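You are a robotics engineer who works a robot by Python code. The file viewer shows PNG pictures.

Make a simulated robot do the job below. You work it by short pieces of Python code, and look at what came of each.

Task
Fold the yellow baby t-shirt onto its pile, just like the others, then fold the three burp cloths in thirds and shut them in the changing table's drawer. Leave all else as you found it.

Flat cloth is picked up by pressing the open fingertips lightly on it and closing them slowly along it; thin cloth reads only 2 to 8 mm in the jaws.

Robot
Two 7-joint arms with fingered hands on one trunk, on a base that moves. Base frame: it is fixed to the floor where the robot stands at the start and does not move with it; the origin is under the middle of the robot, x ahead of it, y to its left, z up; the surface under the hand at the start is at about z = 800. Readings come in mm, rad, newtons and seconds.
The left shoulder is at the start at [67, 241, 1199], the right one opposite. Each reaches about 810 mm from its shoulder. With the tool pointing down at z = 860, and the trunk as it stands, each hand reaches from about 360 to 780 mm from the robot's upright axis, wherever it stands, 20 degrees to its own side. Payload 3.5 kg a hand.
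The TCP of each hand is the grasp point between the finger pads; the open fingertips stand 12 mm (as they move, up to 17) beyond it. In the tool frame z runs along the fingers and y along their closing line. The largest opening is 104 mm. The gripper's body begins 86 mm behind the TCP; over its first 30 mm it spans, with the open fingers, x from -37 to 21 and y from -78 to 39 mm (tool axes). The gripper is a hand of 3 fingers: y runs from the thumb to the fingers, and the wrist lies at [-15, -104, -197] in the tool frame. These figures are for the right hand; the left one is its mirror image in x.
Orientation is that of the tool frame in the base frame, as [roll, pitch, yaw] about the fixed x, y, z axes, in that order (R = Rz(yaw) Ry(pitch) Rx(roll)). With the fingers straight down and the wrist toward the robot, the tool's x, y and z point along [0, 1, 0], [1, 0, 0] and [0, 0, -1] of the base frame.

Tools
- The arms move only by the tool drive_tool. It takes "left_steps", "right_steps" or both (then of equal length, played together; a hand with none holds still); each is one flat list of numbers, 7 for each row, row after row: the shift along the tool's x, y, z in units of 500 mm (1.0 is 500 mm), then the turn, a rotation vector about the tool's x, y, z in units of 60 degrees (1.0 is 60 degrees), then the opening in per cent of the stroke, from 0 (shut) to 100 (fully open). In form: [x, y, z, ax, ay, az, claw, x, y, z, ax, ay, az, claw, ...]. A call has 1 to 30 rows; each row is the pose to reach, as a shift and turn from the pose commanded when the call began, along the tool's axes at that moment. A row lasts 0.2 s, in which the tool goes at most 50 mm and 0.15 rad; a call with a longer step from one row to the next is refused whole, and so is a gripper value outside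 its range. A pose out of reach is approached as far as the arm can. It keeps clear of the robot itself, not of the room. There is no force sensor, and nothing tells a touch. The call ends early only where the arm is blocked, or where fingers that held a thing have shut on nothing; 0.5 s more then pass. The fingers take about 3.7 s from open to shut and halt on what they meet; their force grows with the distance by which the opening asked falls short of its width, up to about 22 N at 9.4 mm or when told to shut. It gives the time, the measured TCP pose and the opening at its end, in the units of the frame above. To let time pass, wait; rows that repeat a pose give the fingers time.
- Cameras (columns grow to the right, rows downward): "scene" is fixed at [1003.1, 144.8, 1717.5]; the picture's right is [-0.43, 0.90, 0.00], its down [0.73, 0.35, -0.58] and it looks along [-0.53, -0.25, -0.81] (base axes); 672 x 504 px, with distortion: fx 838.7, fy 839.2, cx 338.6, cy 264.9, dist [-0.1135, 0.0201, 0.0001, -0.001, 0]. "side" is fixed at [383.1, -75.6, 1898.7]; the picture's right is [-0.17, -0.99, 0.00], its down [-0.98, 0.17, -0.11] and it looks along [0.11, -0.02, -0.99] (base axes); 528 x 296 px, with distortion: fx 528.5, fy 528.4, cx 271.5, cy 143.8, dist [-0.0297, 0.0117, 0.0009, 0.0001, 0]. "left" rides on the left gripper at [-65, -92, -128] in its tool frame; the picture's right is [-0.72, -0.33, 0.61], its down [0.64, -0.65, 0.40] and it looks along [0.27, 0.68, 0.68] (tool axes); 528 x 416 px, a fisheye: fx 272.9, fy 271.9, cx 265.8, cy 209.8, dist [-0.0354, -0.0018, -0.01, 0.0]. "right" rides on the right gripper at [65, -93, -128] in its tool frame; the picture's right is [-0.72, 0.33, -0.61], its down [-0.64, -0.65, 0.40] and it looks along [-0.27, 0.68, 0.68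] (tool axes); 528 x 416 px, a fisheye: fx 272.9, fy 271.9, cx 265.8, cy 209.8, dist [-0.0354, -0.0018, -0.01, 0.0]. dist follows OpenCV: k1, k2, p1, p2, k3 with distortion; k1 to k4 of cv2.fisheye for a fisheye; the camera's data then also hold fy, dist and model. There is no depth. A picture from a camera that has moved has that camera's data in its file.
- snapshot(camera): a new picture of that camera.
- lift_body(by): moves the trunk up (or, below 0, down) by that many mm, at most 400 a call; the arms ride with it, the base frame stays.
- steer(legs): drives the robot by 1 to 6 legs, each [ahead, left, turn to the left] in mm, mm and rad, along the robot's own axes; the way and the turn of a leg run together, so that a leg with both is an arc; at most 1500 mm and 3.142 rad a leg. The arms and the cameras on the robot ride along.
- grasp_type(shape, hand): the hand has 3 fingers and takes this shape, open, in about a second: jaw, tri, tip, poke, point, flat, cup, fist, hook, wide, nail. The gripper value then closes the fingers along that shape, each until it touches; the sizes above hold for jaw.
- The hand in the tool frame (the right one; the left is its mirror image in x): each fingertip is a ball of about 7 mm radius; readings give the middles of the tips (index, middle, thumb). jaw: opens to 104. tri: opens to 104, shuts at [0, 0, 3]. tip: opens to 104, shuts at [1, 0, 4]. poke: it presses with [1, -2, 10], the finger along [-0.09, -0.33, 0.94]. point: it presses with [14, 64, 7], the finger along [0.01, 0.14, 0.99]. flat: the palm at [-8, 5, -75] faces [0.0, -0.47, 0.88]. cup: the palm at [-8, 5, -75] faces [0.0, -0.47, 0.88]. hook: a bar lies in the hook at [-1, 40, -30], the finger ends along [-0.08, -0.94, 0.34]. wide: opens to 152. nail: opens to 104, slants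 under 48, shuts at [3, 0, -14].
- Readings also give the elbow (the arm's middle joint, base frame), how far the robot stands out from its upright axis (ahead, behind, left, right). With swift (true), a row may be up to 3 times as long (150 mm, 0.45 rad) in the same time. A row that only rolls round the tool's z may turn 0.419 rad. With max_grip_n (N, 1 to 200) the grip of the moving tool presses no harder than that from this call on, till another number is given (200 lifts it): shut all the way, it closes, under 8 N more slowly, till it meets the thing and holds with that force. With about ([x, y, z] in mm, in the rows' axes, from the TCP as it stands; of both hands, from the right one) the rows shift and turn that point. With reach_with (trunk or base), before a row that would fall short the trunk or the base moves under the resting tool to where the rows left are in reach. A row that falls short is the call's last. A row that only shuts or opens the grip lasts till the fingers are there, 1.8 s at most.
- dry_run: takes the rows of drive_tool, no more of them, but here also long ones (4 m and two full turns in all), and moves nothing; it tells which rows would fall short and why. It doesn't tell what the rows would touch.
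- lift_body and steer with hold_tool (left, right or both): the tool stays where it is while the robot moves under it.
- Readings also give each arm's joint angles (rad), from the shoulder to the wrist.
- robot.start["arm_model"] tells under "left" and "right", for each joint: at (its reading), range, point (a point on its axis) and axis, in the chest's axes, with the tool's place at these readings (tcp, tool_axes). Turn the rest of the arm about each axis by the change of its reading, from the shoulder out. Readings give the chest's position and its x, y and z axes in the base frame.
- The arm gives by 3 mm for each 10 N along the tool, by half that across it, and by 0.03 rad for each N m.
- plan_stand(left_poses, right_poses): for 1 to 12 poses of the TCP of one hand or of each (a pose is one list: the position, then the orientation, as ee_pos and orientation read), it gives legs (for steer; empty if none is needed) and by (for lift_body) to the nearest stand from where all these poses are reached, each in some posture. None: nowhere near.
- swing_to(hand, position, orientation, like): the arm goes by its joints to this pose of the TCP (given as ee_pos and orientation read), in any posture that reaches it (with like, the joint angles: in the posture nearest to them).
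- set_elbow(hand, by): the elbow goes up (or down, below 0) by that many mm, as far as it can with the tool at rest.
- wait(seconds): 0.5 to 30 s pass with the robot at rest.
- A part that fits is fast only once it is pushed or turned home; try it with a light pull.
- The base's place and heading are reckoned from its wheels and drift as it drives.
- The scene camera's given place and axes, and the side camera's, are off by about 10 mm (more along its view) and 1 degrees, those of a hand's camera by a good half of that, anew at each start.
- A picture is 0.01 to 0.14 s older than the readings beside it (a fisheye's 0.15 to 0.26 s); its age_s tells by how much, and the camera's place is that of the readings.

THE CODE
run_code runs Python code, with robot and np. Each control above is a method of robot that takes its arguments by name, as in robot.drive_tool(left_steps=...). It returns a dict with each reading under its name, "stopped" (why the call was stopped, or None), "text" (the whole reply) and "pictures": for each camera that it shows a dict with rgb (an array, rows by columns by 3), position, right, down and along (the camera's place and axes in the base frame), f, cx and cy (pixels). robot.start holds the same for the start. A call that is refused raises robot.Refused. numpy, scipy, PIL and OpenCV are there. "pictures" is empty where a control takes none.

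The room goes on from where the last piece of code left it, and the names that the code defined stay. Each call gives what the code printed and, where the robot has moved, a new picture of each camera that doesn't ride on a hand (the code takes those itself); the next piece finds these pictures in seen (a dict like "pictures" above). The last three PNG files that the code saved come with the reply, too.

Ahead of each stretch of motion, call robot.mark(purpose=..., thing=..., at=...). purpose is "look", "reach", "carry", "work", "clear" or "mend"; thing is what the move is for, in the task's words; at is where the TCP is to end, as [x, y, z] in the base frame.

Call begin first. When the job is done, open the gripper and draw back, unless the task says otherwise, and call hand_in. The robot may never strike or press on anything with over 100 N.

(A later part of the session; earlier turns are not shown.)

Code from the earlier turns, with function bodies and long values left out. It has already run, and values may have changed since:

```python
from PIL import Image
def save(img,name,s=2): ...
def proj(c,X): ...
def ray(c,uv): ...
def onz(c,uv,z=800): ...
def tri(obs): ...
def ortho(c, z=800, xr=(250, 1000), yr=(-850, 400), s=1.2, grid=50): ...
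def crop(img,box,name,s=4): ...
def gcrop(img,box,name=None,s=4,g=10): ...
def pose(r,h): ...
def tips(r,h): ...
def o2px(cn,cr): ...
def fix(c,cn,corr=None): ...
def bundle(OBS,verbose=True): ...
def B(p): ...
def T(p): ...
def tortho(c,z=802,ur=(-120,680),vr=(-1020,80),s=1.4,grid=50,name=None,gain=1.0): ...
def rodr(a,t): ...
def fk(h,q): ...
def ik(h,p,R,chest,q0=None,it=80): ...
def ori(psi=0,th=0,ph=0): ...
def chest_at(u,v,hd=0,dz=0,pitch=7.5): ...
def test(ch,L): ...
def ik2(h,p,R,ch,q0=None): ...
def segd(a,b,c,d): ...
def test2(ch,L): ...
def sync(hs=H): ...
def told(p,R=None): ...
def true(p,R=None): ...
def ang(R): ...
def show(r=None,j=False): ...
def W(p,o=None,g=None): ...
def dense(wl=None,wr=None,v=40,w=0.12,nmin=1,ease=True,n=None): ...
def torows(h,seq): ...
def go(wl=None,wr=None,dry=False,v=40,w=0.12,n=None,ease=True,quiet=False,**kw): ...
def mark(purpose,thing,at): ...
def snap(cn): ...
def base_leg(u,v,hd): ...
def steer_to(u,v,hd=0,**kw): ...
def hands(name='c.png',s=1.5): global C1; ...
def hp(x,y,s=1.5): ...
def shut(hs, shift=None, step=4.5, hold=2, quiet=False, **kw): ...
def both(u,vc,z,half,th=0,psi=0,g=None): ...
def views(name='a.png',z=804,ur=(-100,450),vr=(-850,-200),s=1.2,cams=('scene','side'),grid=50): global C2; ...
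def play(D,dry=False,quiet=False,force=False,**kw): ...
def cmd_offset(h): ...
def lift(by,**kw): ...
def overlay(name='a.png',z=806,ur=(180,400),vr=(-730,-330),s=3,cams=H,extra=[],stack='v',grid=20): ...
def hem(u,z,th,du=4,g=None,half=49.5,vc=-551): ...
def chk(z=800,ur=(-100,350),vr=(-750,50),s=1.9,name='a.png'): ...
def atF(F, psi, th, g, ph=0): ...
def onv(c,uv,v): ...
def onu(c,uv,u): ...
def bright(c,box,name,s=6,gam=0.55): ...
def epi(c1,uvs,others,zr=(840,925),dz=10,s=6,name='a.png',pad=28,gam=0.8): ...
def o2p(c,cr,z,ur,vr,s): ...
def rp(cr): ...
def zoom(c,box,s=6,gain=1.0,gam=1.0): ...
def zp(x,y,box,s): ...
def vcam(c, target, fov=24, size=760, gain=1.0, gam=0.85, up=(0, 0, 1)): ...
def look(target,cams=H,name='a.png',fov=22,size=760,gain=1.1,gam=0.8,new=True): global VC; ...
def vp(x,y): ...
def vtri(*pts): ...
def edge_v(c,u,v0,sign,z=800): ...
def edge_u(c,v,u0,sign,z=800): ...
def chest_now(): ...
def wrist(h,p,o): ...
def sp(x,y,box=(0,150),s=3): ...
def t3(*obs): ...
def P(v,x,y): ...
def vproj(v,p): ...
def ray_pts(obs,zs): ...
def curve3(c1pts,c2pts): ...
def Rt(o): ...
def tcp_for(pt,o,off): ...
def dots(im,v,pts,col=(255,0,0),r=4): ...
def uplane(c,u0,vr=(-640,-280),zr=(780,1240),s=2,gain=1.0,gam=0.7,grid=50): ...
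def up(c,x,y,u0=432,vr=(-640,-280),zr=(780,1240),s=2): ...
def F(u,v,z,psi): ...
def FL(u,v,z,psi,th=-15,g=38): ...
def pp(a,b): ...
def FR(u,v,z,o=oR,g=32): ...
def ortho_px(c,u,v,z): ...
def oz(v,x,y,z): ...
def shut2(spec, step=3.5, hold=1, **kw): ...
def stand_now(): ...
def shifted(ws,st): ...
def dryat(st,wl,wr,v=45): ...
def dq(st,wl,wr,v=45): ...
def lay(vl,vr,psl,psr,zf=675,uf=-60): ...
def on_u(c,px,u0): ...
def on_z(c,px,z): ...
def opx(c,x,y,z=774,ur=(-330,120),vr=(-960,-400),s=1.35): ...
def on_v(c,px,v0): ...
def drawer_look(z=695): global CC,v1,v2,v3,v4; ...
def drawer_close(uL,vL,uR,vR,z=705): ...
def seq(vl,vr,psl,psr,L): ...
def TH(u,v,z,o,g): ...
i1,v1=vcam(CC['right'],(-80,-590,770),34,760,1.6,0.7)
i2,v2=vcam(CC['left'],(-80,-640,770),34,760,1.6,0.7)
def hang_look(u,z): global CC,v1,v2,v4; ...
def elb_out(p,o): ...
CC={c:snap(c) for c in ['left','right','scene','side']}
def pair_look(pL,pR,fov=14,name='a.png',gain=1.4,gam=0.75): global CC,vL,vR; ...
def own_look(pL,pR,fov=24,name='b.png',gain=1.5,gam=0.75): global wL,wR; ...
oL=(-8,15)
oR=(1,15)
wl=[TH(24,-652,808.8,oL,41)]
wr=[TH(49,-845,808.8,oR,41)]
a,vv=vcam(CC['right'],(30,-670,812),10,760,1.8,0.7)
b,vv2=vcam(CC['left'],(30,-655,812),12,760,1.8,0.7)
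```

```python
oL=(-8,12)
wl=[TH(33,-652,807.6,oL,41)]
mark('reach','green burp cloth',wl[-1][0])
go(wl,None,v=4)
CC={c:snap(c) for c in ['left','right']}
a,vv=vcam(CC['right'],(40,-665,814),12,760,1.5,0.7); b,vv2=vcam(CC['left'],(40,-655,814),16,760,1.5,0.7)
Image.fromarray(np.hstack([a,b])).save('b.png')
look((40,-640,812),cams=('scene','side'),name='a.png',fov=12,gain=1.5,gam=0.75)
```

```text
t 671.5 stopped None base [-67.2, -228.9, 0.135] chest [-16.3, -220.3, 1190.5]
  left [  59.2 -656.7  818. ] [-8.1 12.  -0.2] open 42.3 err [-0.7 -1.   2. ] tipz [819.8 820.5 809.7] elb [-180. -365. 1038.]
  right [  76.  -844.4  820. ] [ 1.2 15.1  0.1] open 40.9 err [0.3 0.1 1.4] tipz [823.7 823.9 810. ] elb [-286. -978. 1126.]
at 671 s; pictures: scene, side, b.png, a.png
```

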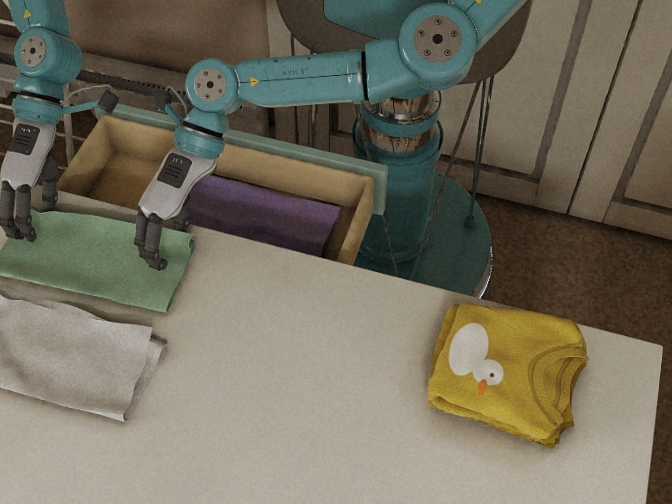

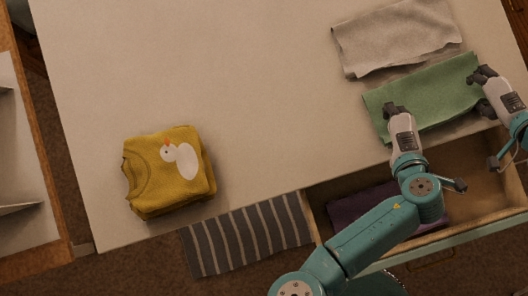

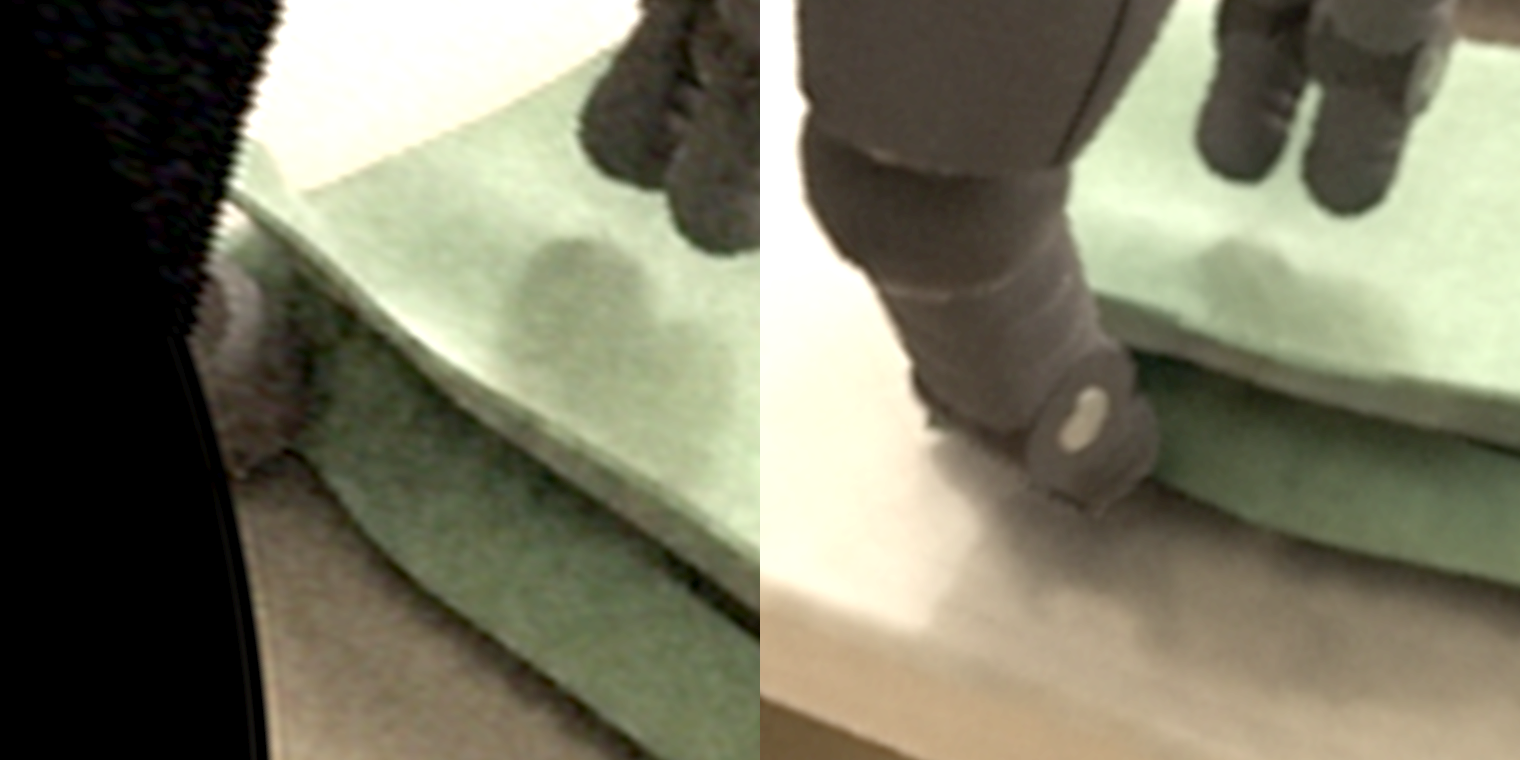

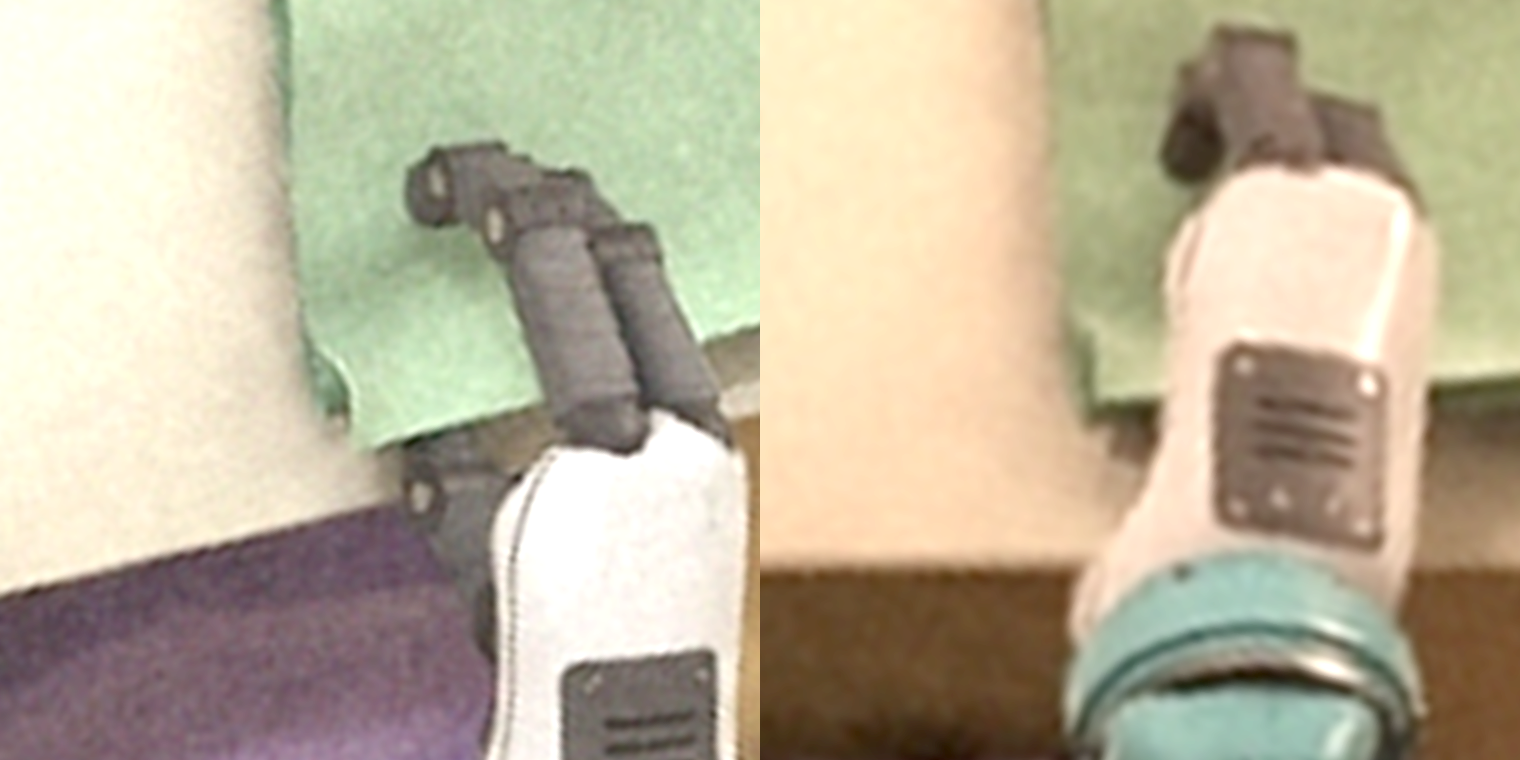

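```python
mark('reach','green burp cloth',(54,-655,813))
shut(['left','right'],shift={'left':(-6,0,-3.5),'right':(-4,0,-1)},step=4.5,hold=1)
pair_look((50,-660,818),(70,-846,818),gain=1.3); own_look((50,-655,818),(70,-846,818),gain=1.4,fov=20)
```

```text
t 676.0 stopped None base [-67.3, -228.9, 0.135] chest [-15.9, -220.4, 1190.5]
  left [  54.3 -656.1  814. ] [-7.9 12.3 -0.2] open 8.3 err [ 0.5 -0.3  1.5] tipz [813.  813.3 812.2] elb [-181. -362. 1034.]
  right [  72.8 -844.7  817.7] [ 1.2 15.1  0.1] open 0.0 err [ 1.2 -0.2  0.1] tipz [815.  814.2 810.3] elb [-289. -978. 1125.]
at 676 s; pictures: scene, side, a.png, b.png
```

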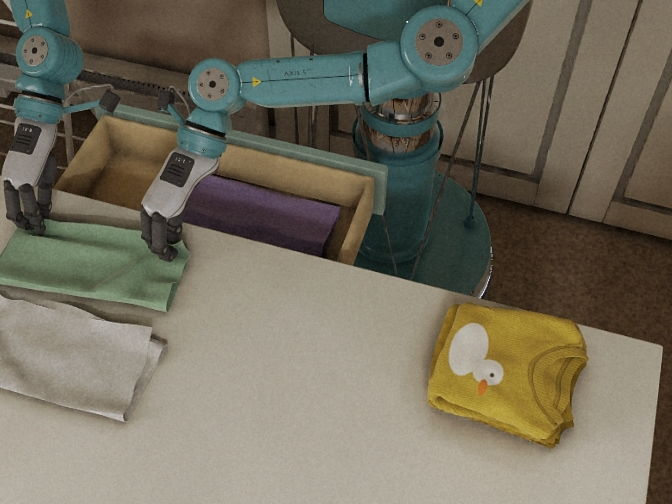

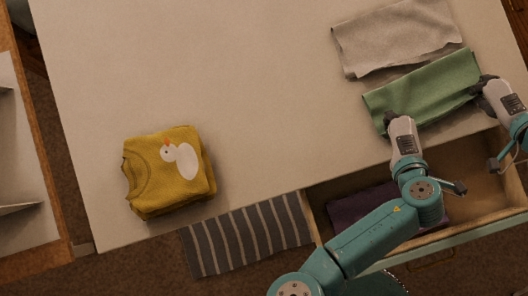

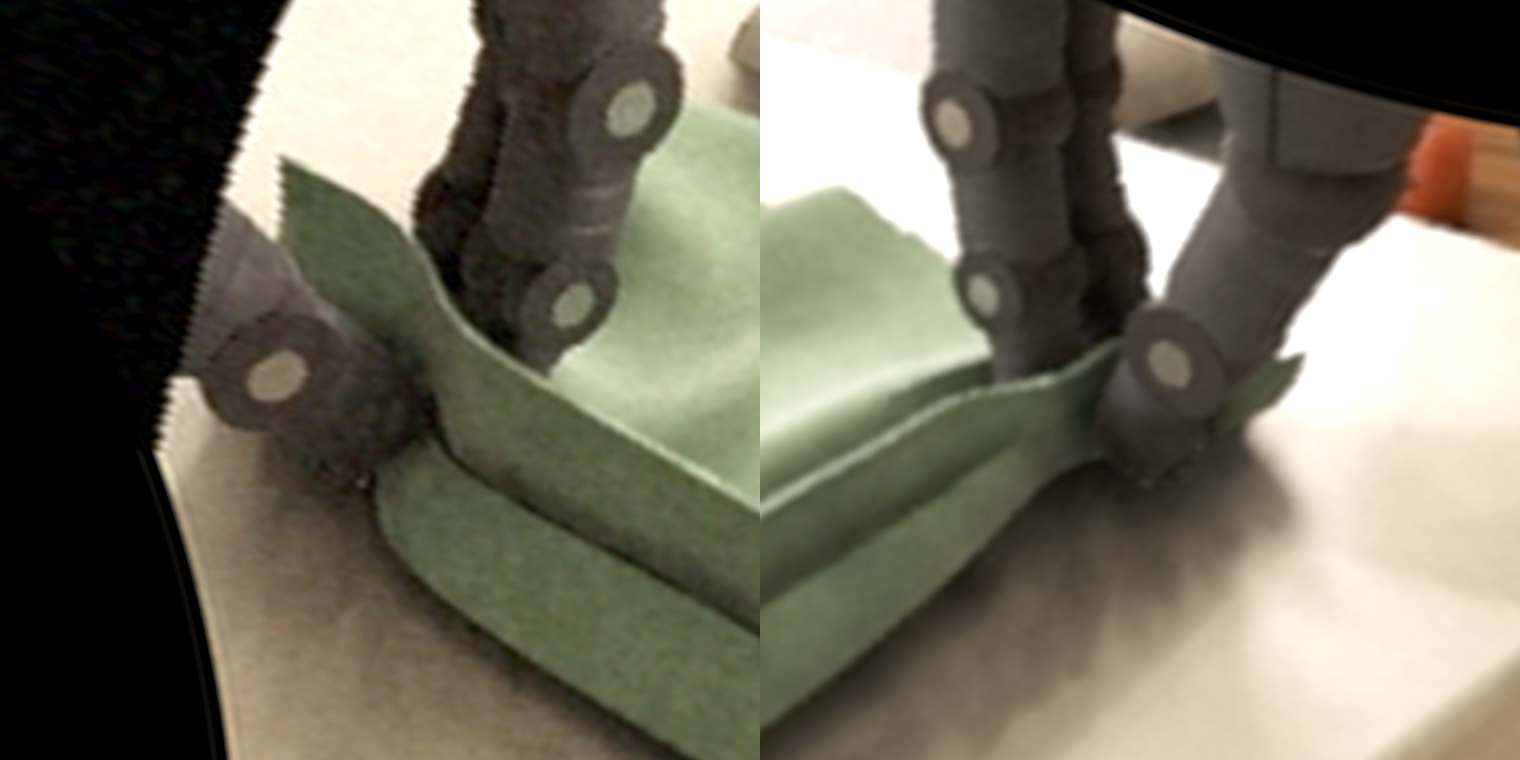

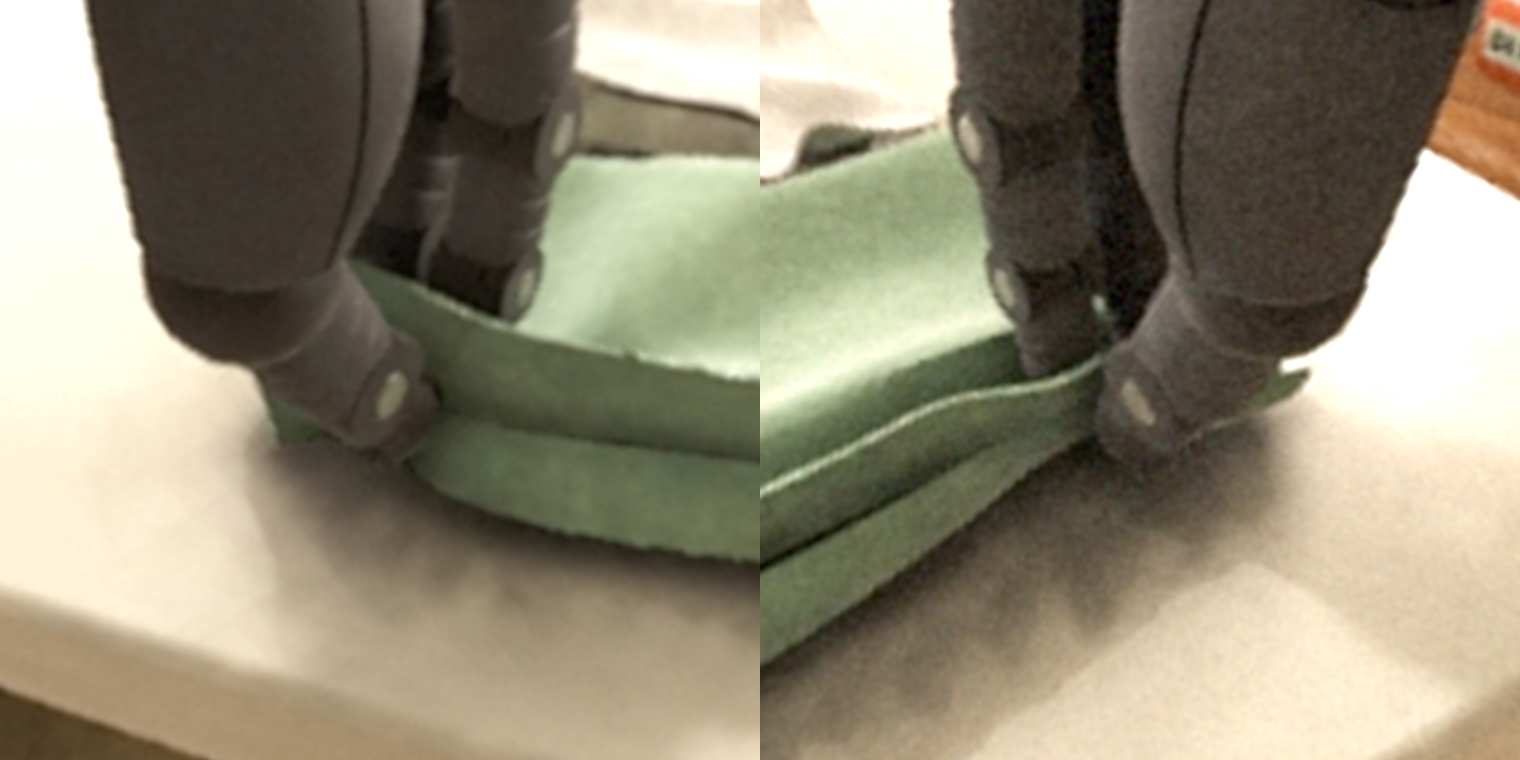

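```python
mark('carry','green burp cloth',(70,-846,852))
go([W((54,-655.5,848),(-8,14),0)],[W((72,-845,852),(1,15),0)],v=10)
pair_look((60,-660,835),(78,-846,838),gain=1.3,fov=16); own_look((55,-660,838),(72,-840,840),gain=1.4,fov=24)
```

```text
t 677.5 stopped None base [-67.3, -228.9, 0.135] chest [-15.6, -220.3, 1190.5]
  left [  54.  -655.9  847.9] [-8.  13.7 -0.1] open 2.3 err [ 0.  -0.4 -0.1] tipz [846.4 847.1 846.1] elb [-172. -353. 1040.]
  right [  72.4 -844.3  851.7] [ 1.2 15.   0.1] open 0.0 err [ 0.4  0.7 -0.3] tipz [848.1 849.1 845.6] elb [-297. -985. 1140.]
at 678 s; pictures: scene, side, a.png, b.png
```

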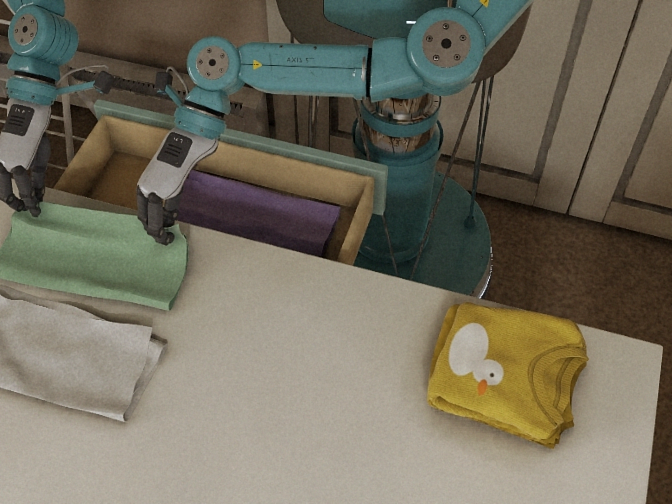

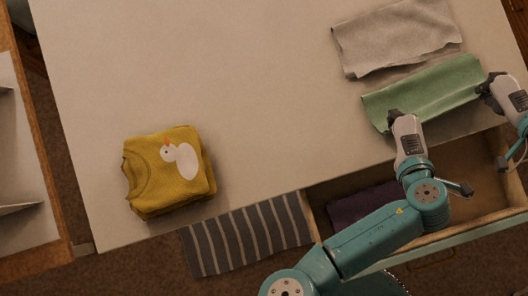

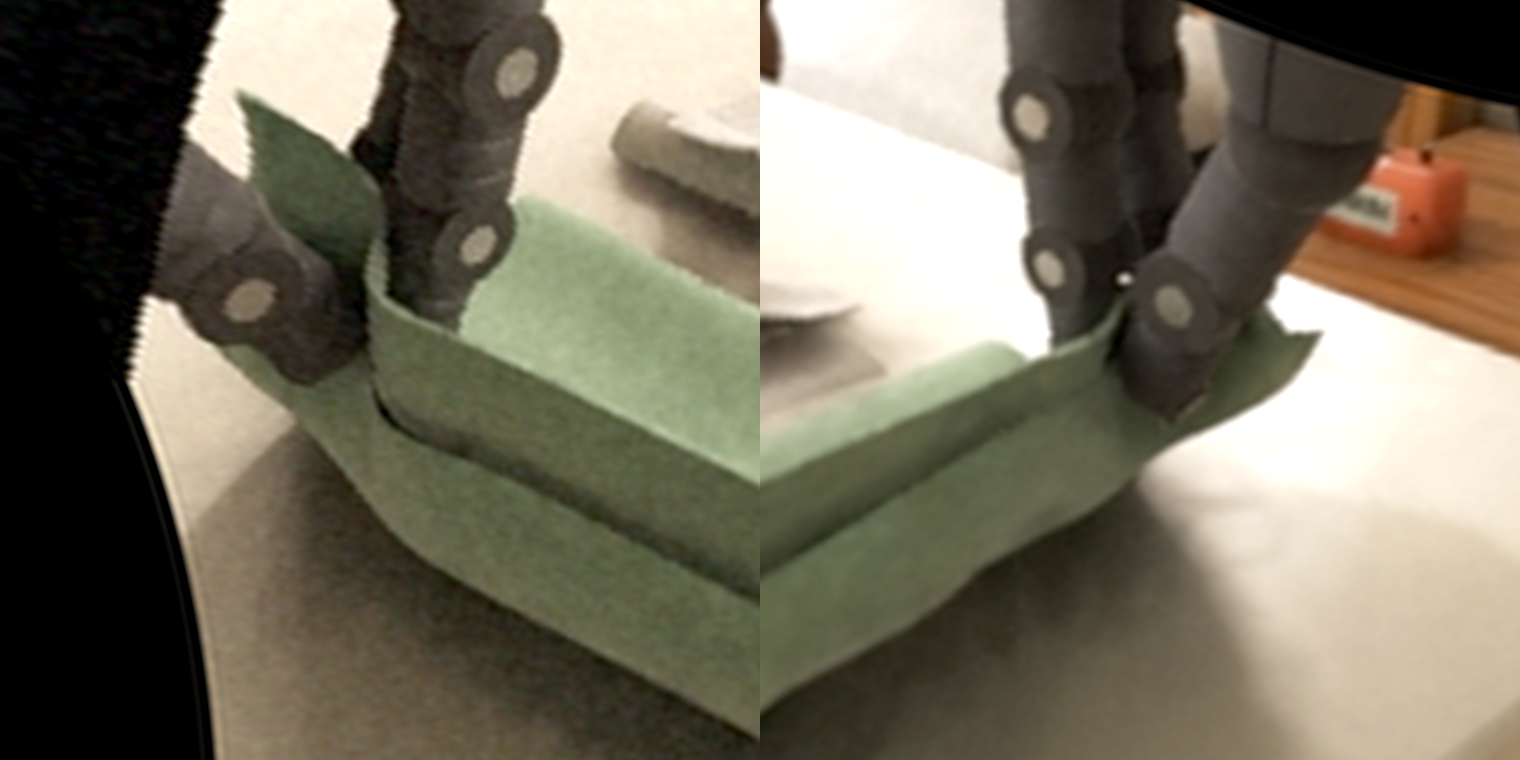

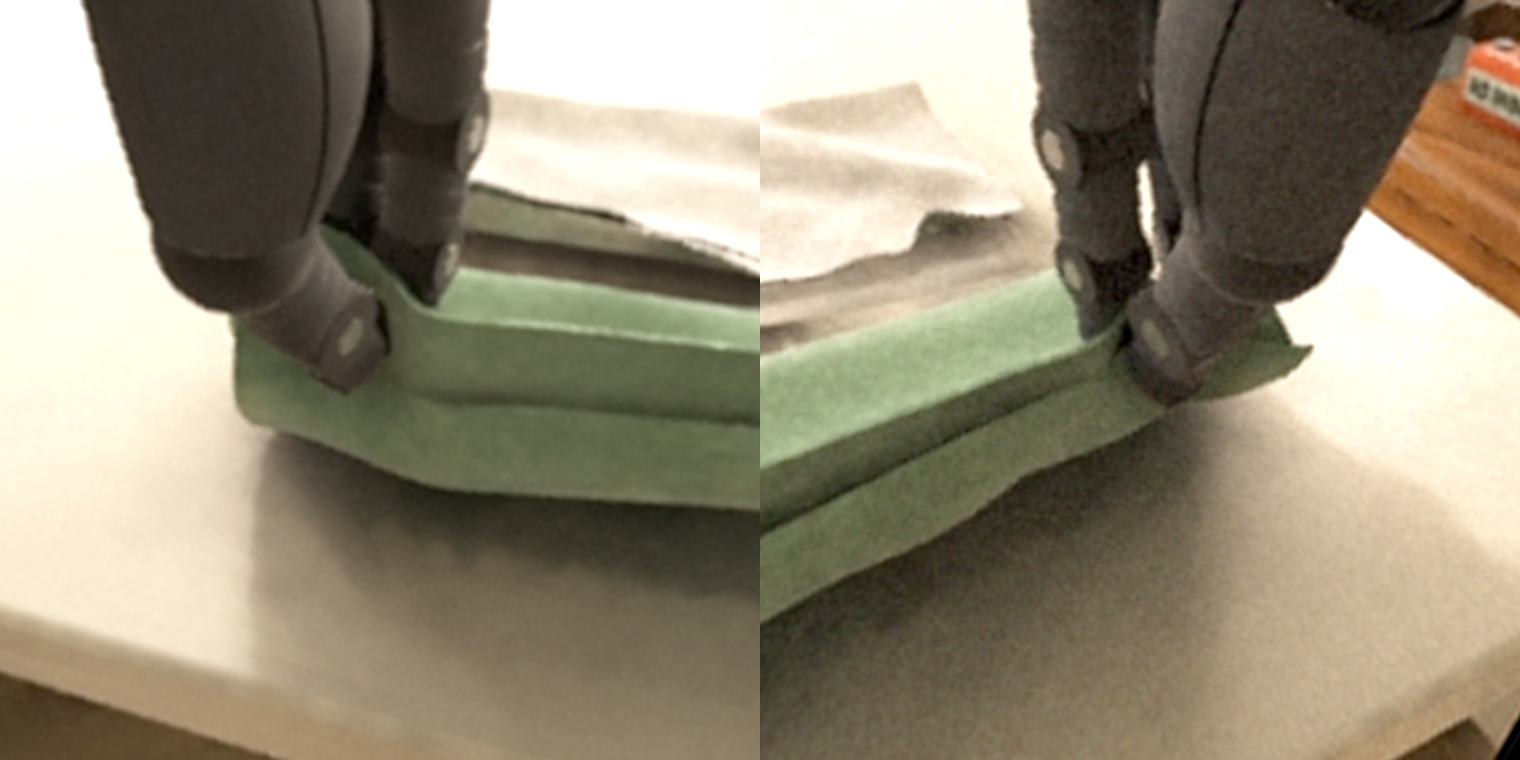

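```python
wl=[W((62,-648,890),(-8,13),0),W((60,-625,930),(-9,12),0)]
wr=[W((78,-838,892),(0,13),0),W((72,-816,931),(-2,12),0)]
print([elb_out(w[0],w[1]) for w in wr]); print(dq(stand_now(),wl,wr))
mark('carry','green burp cloth',wr[-1][0])
go(wl,wr,v=14)
pair_look((66,-650,880),(78,-800,880),gain=1.3,fov=26); own_look((60,-640,900),(72,-800,900),gain=1.4,fov=30)
```

```text
[array([-298., -986., 1148.]), array([-293., -986., 1160.])]
OK
t 679.7 stopped None base [-67.3, -228.9, 0.135] chest [-15.6, -220.5, 1190.3]
  left [  60.1 -625.4  929.8] [-8.8 12.3 -0. ] open 2.3 err [ 0.1 -0.4 -0.2] tipz [927.5 928.3 927.5] elb [-125. -312. 1103.]
  right [  72.6 -815.2  931. ] [-1.8 12.3 -0.1] open 0.0 err [0.6 0.8 0. ] tipz [927.  928.4 925.2] elb [-293. -986. 1164.]
at 680 s; pictures: scene, side, a.png, b.png
```

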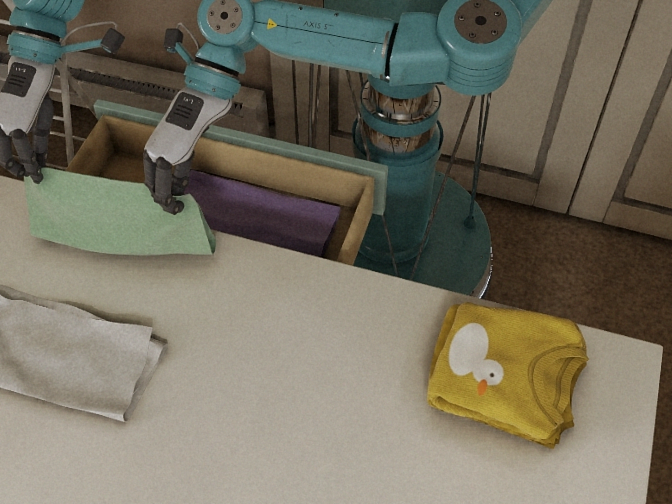

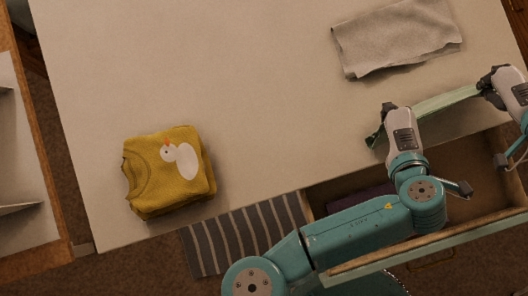

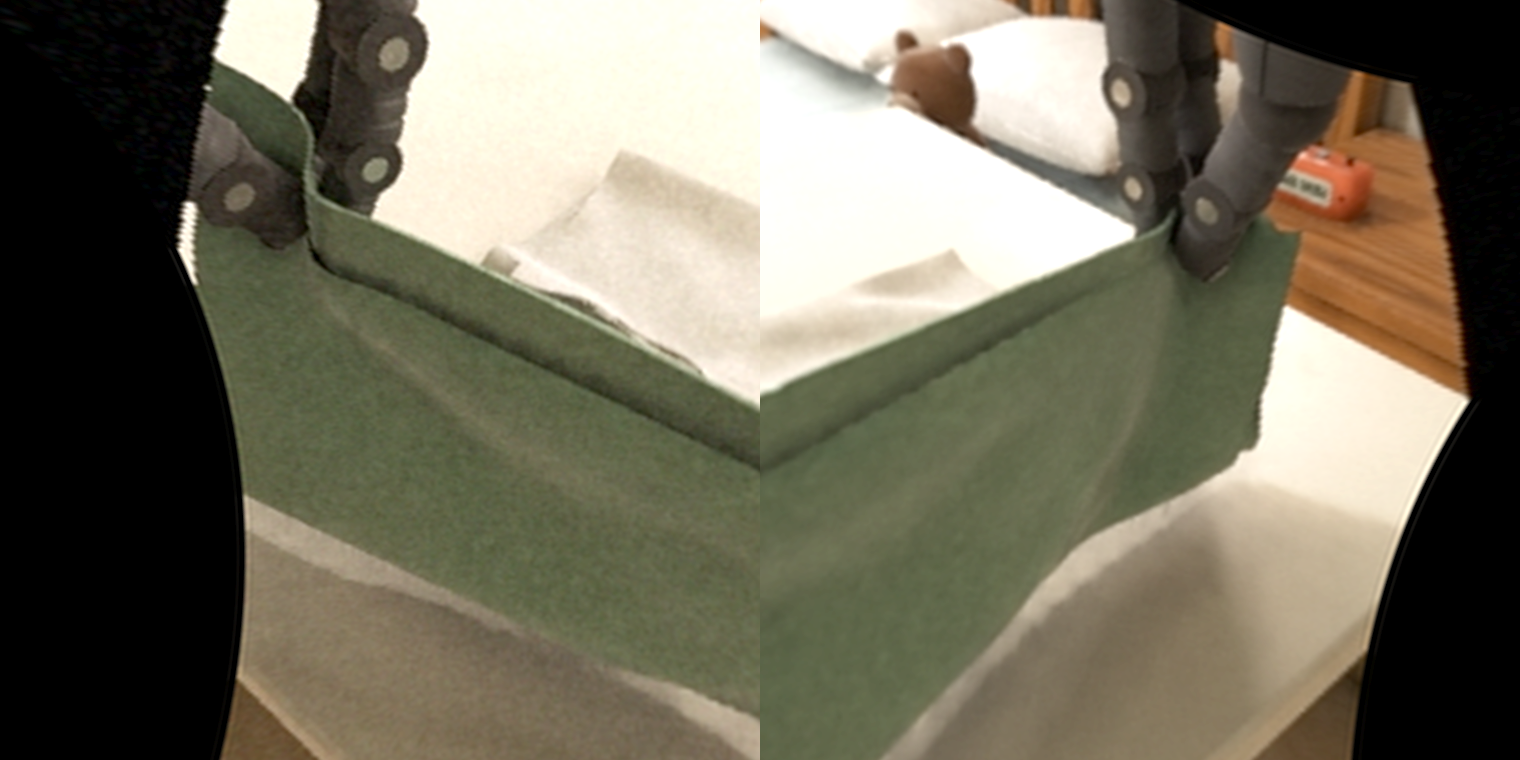

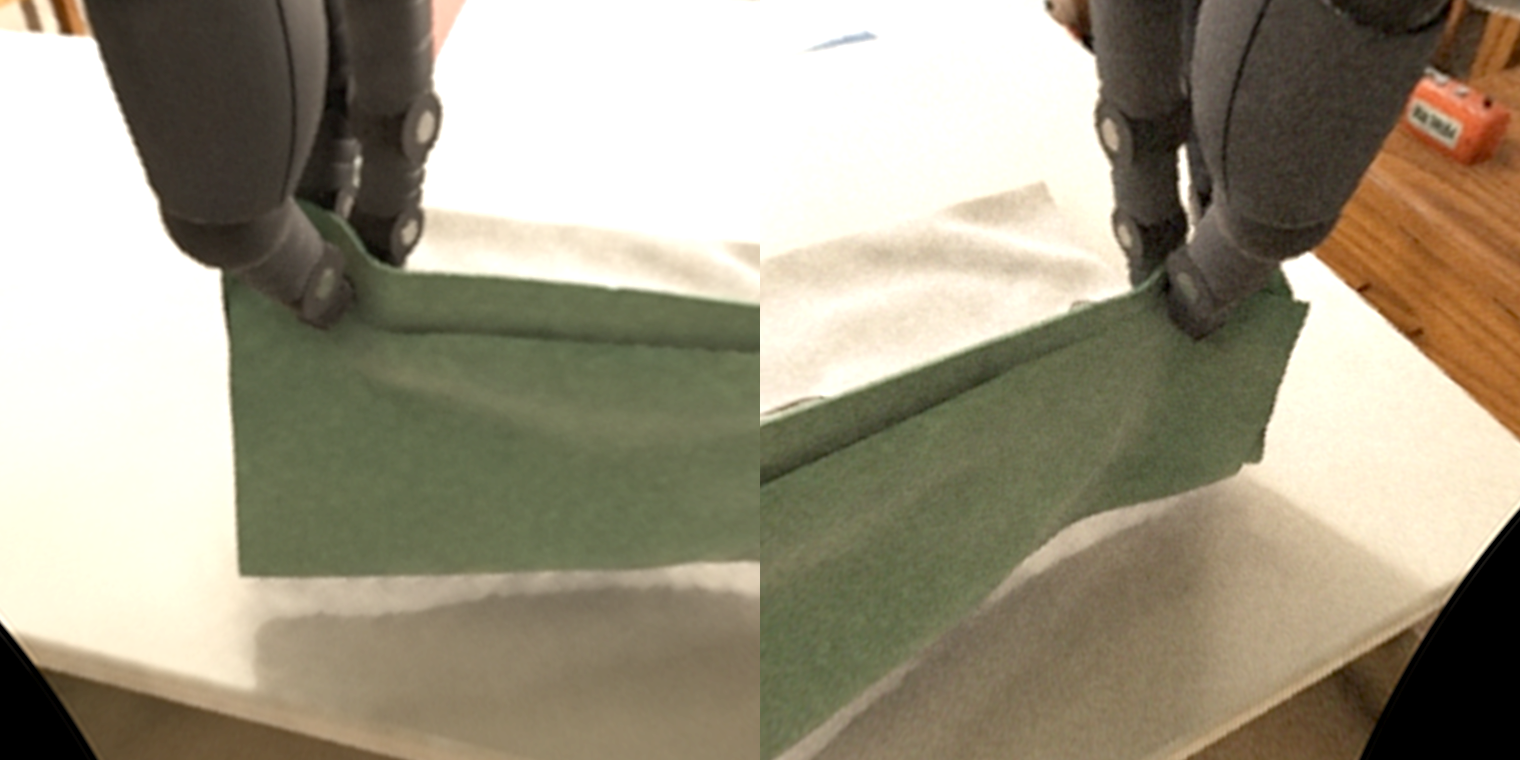

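```python
wl=[W((0,-550,932),(-11,11),0),W((-30,-518,912),(-12,10),0),W((-33,-516,828),(-12,10),0)]
wr=[W((3,-741,932),(-2,11),0),W((-30,-709,912),(-1,10),0),W((-33,-707,828),(0,10),0)]
print([elb_out(w[0],w[1]) for w in wr]); print(dq(stand_now(),wl,wr))
wl2=[W((-42,-516,803),(-12,10),0),W((-70,-516,793),(-12,9),0),W((-102,-516,776),(-12,6),0),W((-130,-516,746),(-12,0),0),W((-141,-516,724),(-12,-6),0),W((-142,-516,716),(-12,-8),0)]
wr2=[W((w[0][0],-707,w[0][2]),(0,w[1][1]),0) for w in wl2]
print([elb_out(w[0],w[1]) for w in wr2]); print(dq(stand_now(),wl+wl2,wr+wr2))
```

```text
[array([-287., -983., 1152.]), array([-276., -975., 1134.]), array([-279., -965., 1091.])]
OK
[array([-284., -962., 1078.]), array([-297., -965., 1074.]), array([-309., -967., 1068.]), array([-313., -964., 1059.]), array([-308., -959., 1053.]), array([-305., -957., 1050.])]
OK
at 680 s; pictures: scene, side
```

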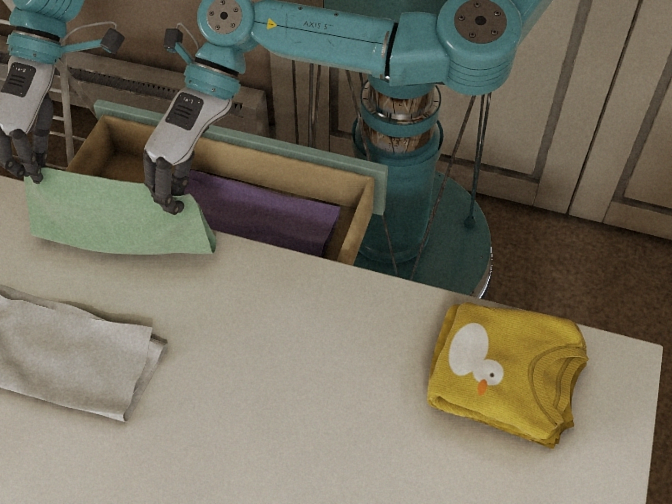

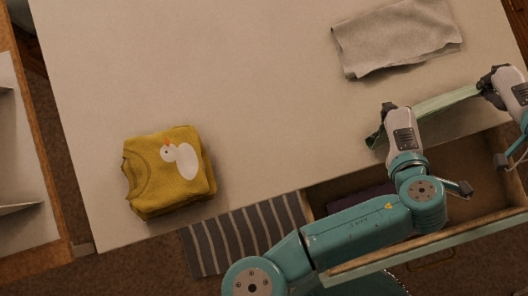

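```python
mark('carry','green burp cloth',wr[-1][0])
go(wl,wr,v=[22,16,16])
hang_look(-40,750)
```

```text
t 683.7 stopped None base [-67.3, -228.9, 0.135] chest [-15.6, -220.5, 1190.6]
  left [ -32.9 -515.8  828.4] [-11.8  10.3  -0. ] open 2.3 err [0.1 0.2 0.4] tipz [825.8 826.6 826.2] elb [-141. -196. 1037.]
  right [ -32.5 -706.1  828.5] [-0.1  9.9  0.1] open 0.0 err [0.5 0.9 0.5] tipz [824.3 825.8 822.8] elb [-262. -963. 1112.]
at 684 s; pictures: scene, side, a.png, b.png
```

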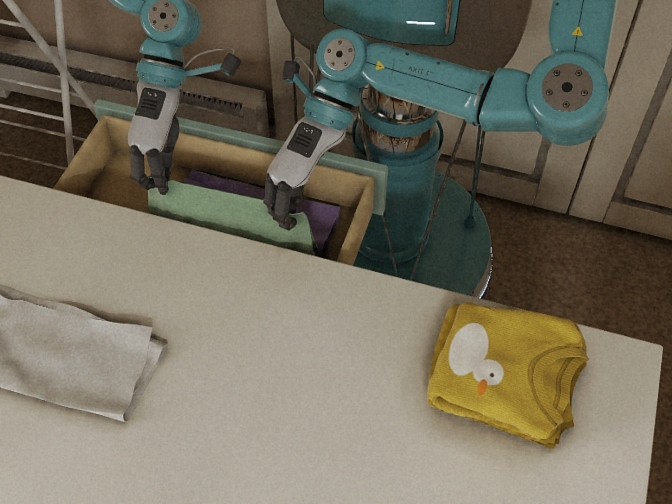

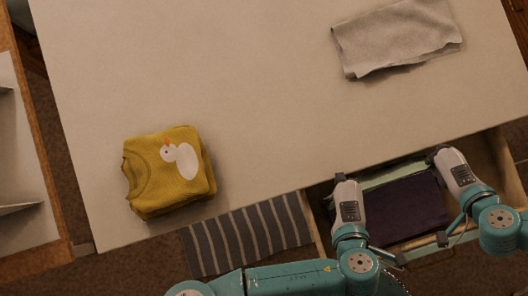

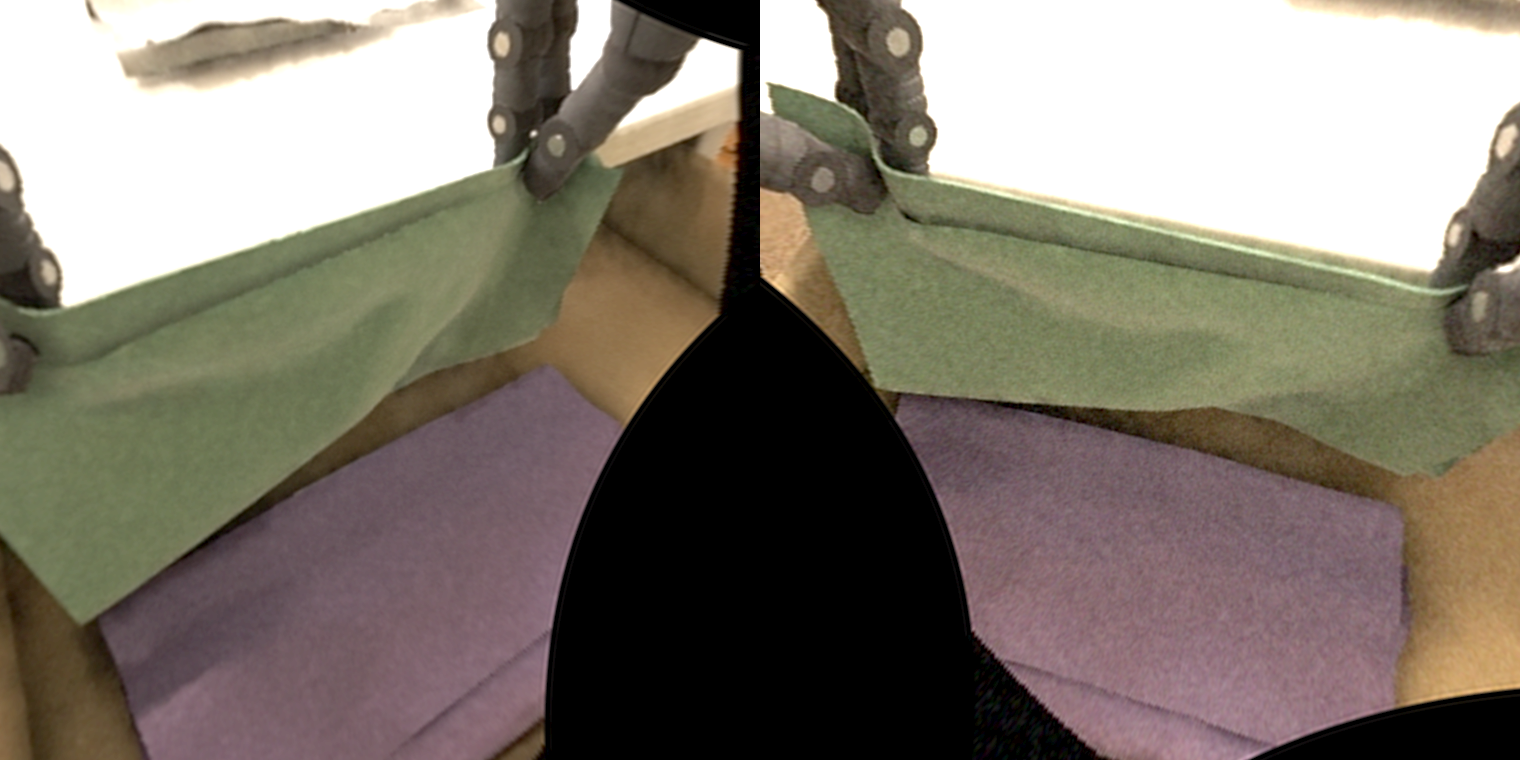

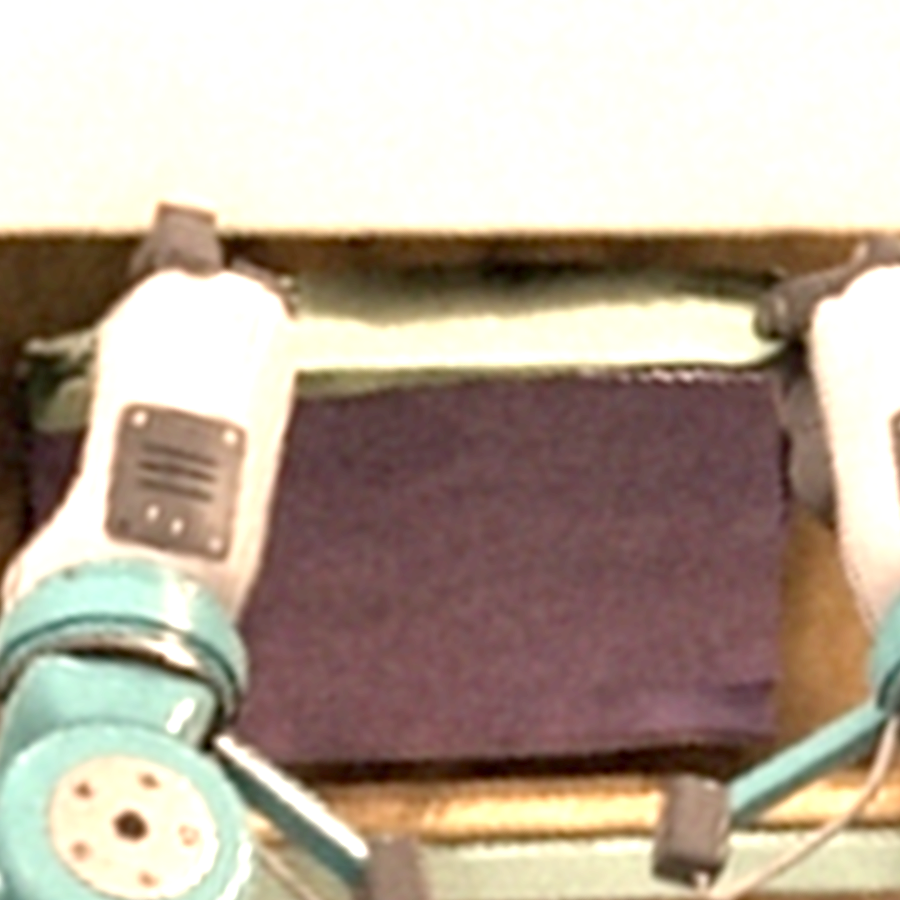

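```python
print(t3(P(v2,80,622),P(v1,115,388)))
print(t3(P(v2,535,340),P(v1,660,473)))
print(t3(P(v2,397,390),P(v1,460,410)))
print('purple',t3(P(v2,100,622),P(v1,140,397)), t3(P(v2,548,365),P(v1,640,508)))
```

```text
(array([ -63.3, -486. ,  724.3]), [[1.0, 0.5], [0.4, -1.1]])
(array([ -27.2, -747.4,  698.7]), [[-0.8, -0.3], [-0.2, 0.9]])
(array([ -29.8, -646.3,  720.1]), [[-0.1, -0.1], [-0.0, 0.1]])
purple (array([ -56.6, -485.4,  701.6]), [[0.9, 0.4], [0.3, -0.9]]) (array([ -48.7, -736.9,  703.2]), [[-0.5, -0.2], [-0.1, 0.6]])
at 684 s; pictures: none, as the robot has not moved
```

```python
Lp=[(-21,820,22),(-22,807,24),(-57,806,18),(-96,795,11),(-126,771,3),(-141,743,-4),(-143,723,-7)]
Rp=[(-33,822,15),(-40,811,17),(-68,806,14),(-103,792,9),(-130,768,2),(-141,741,-4),(-143,720,-7)]
wl=[W((u,-516.5,z),(-11,t),0) for u,z,t in Lp]; wr=[W((u,-706.5,z),(1,t),0) for u,z,t in Rp]
print(dq(stand_now(),wl,wr))
mark('carry','green burp cloth',wr[-1][0])
go(wl[:4],wr[:4],v=[8,6,12,14])
hang_look(-70,740)
```

```text
OK
t 687.0 stopped None base [-67.3, -228.9, 0.135] chest [-15.8, -220.6, 1191.3]
  left [ -96.1 -516.7  794.5] [-11.   11.    0.1] open 2.3 err [-0.1 -0.2 -0.5] tipz [792.  792.8 792.3] elb [-166. -205. 1001.]
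  right [-102.9 -706.6  791.1] [1.1 8.9 0.1] open 0.0 err [ 0.1 -0.1 -0.9] tipz [786.8 788.4 785.5] elb [-291. -970. 1092.]
at 687 s; pictures: scene, side, a.png, b.png
```

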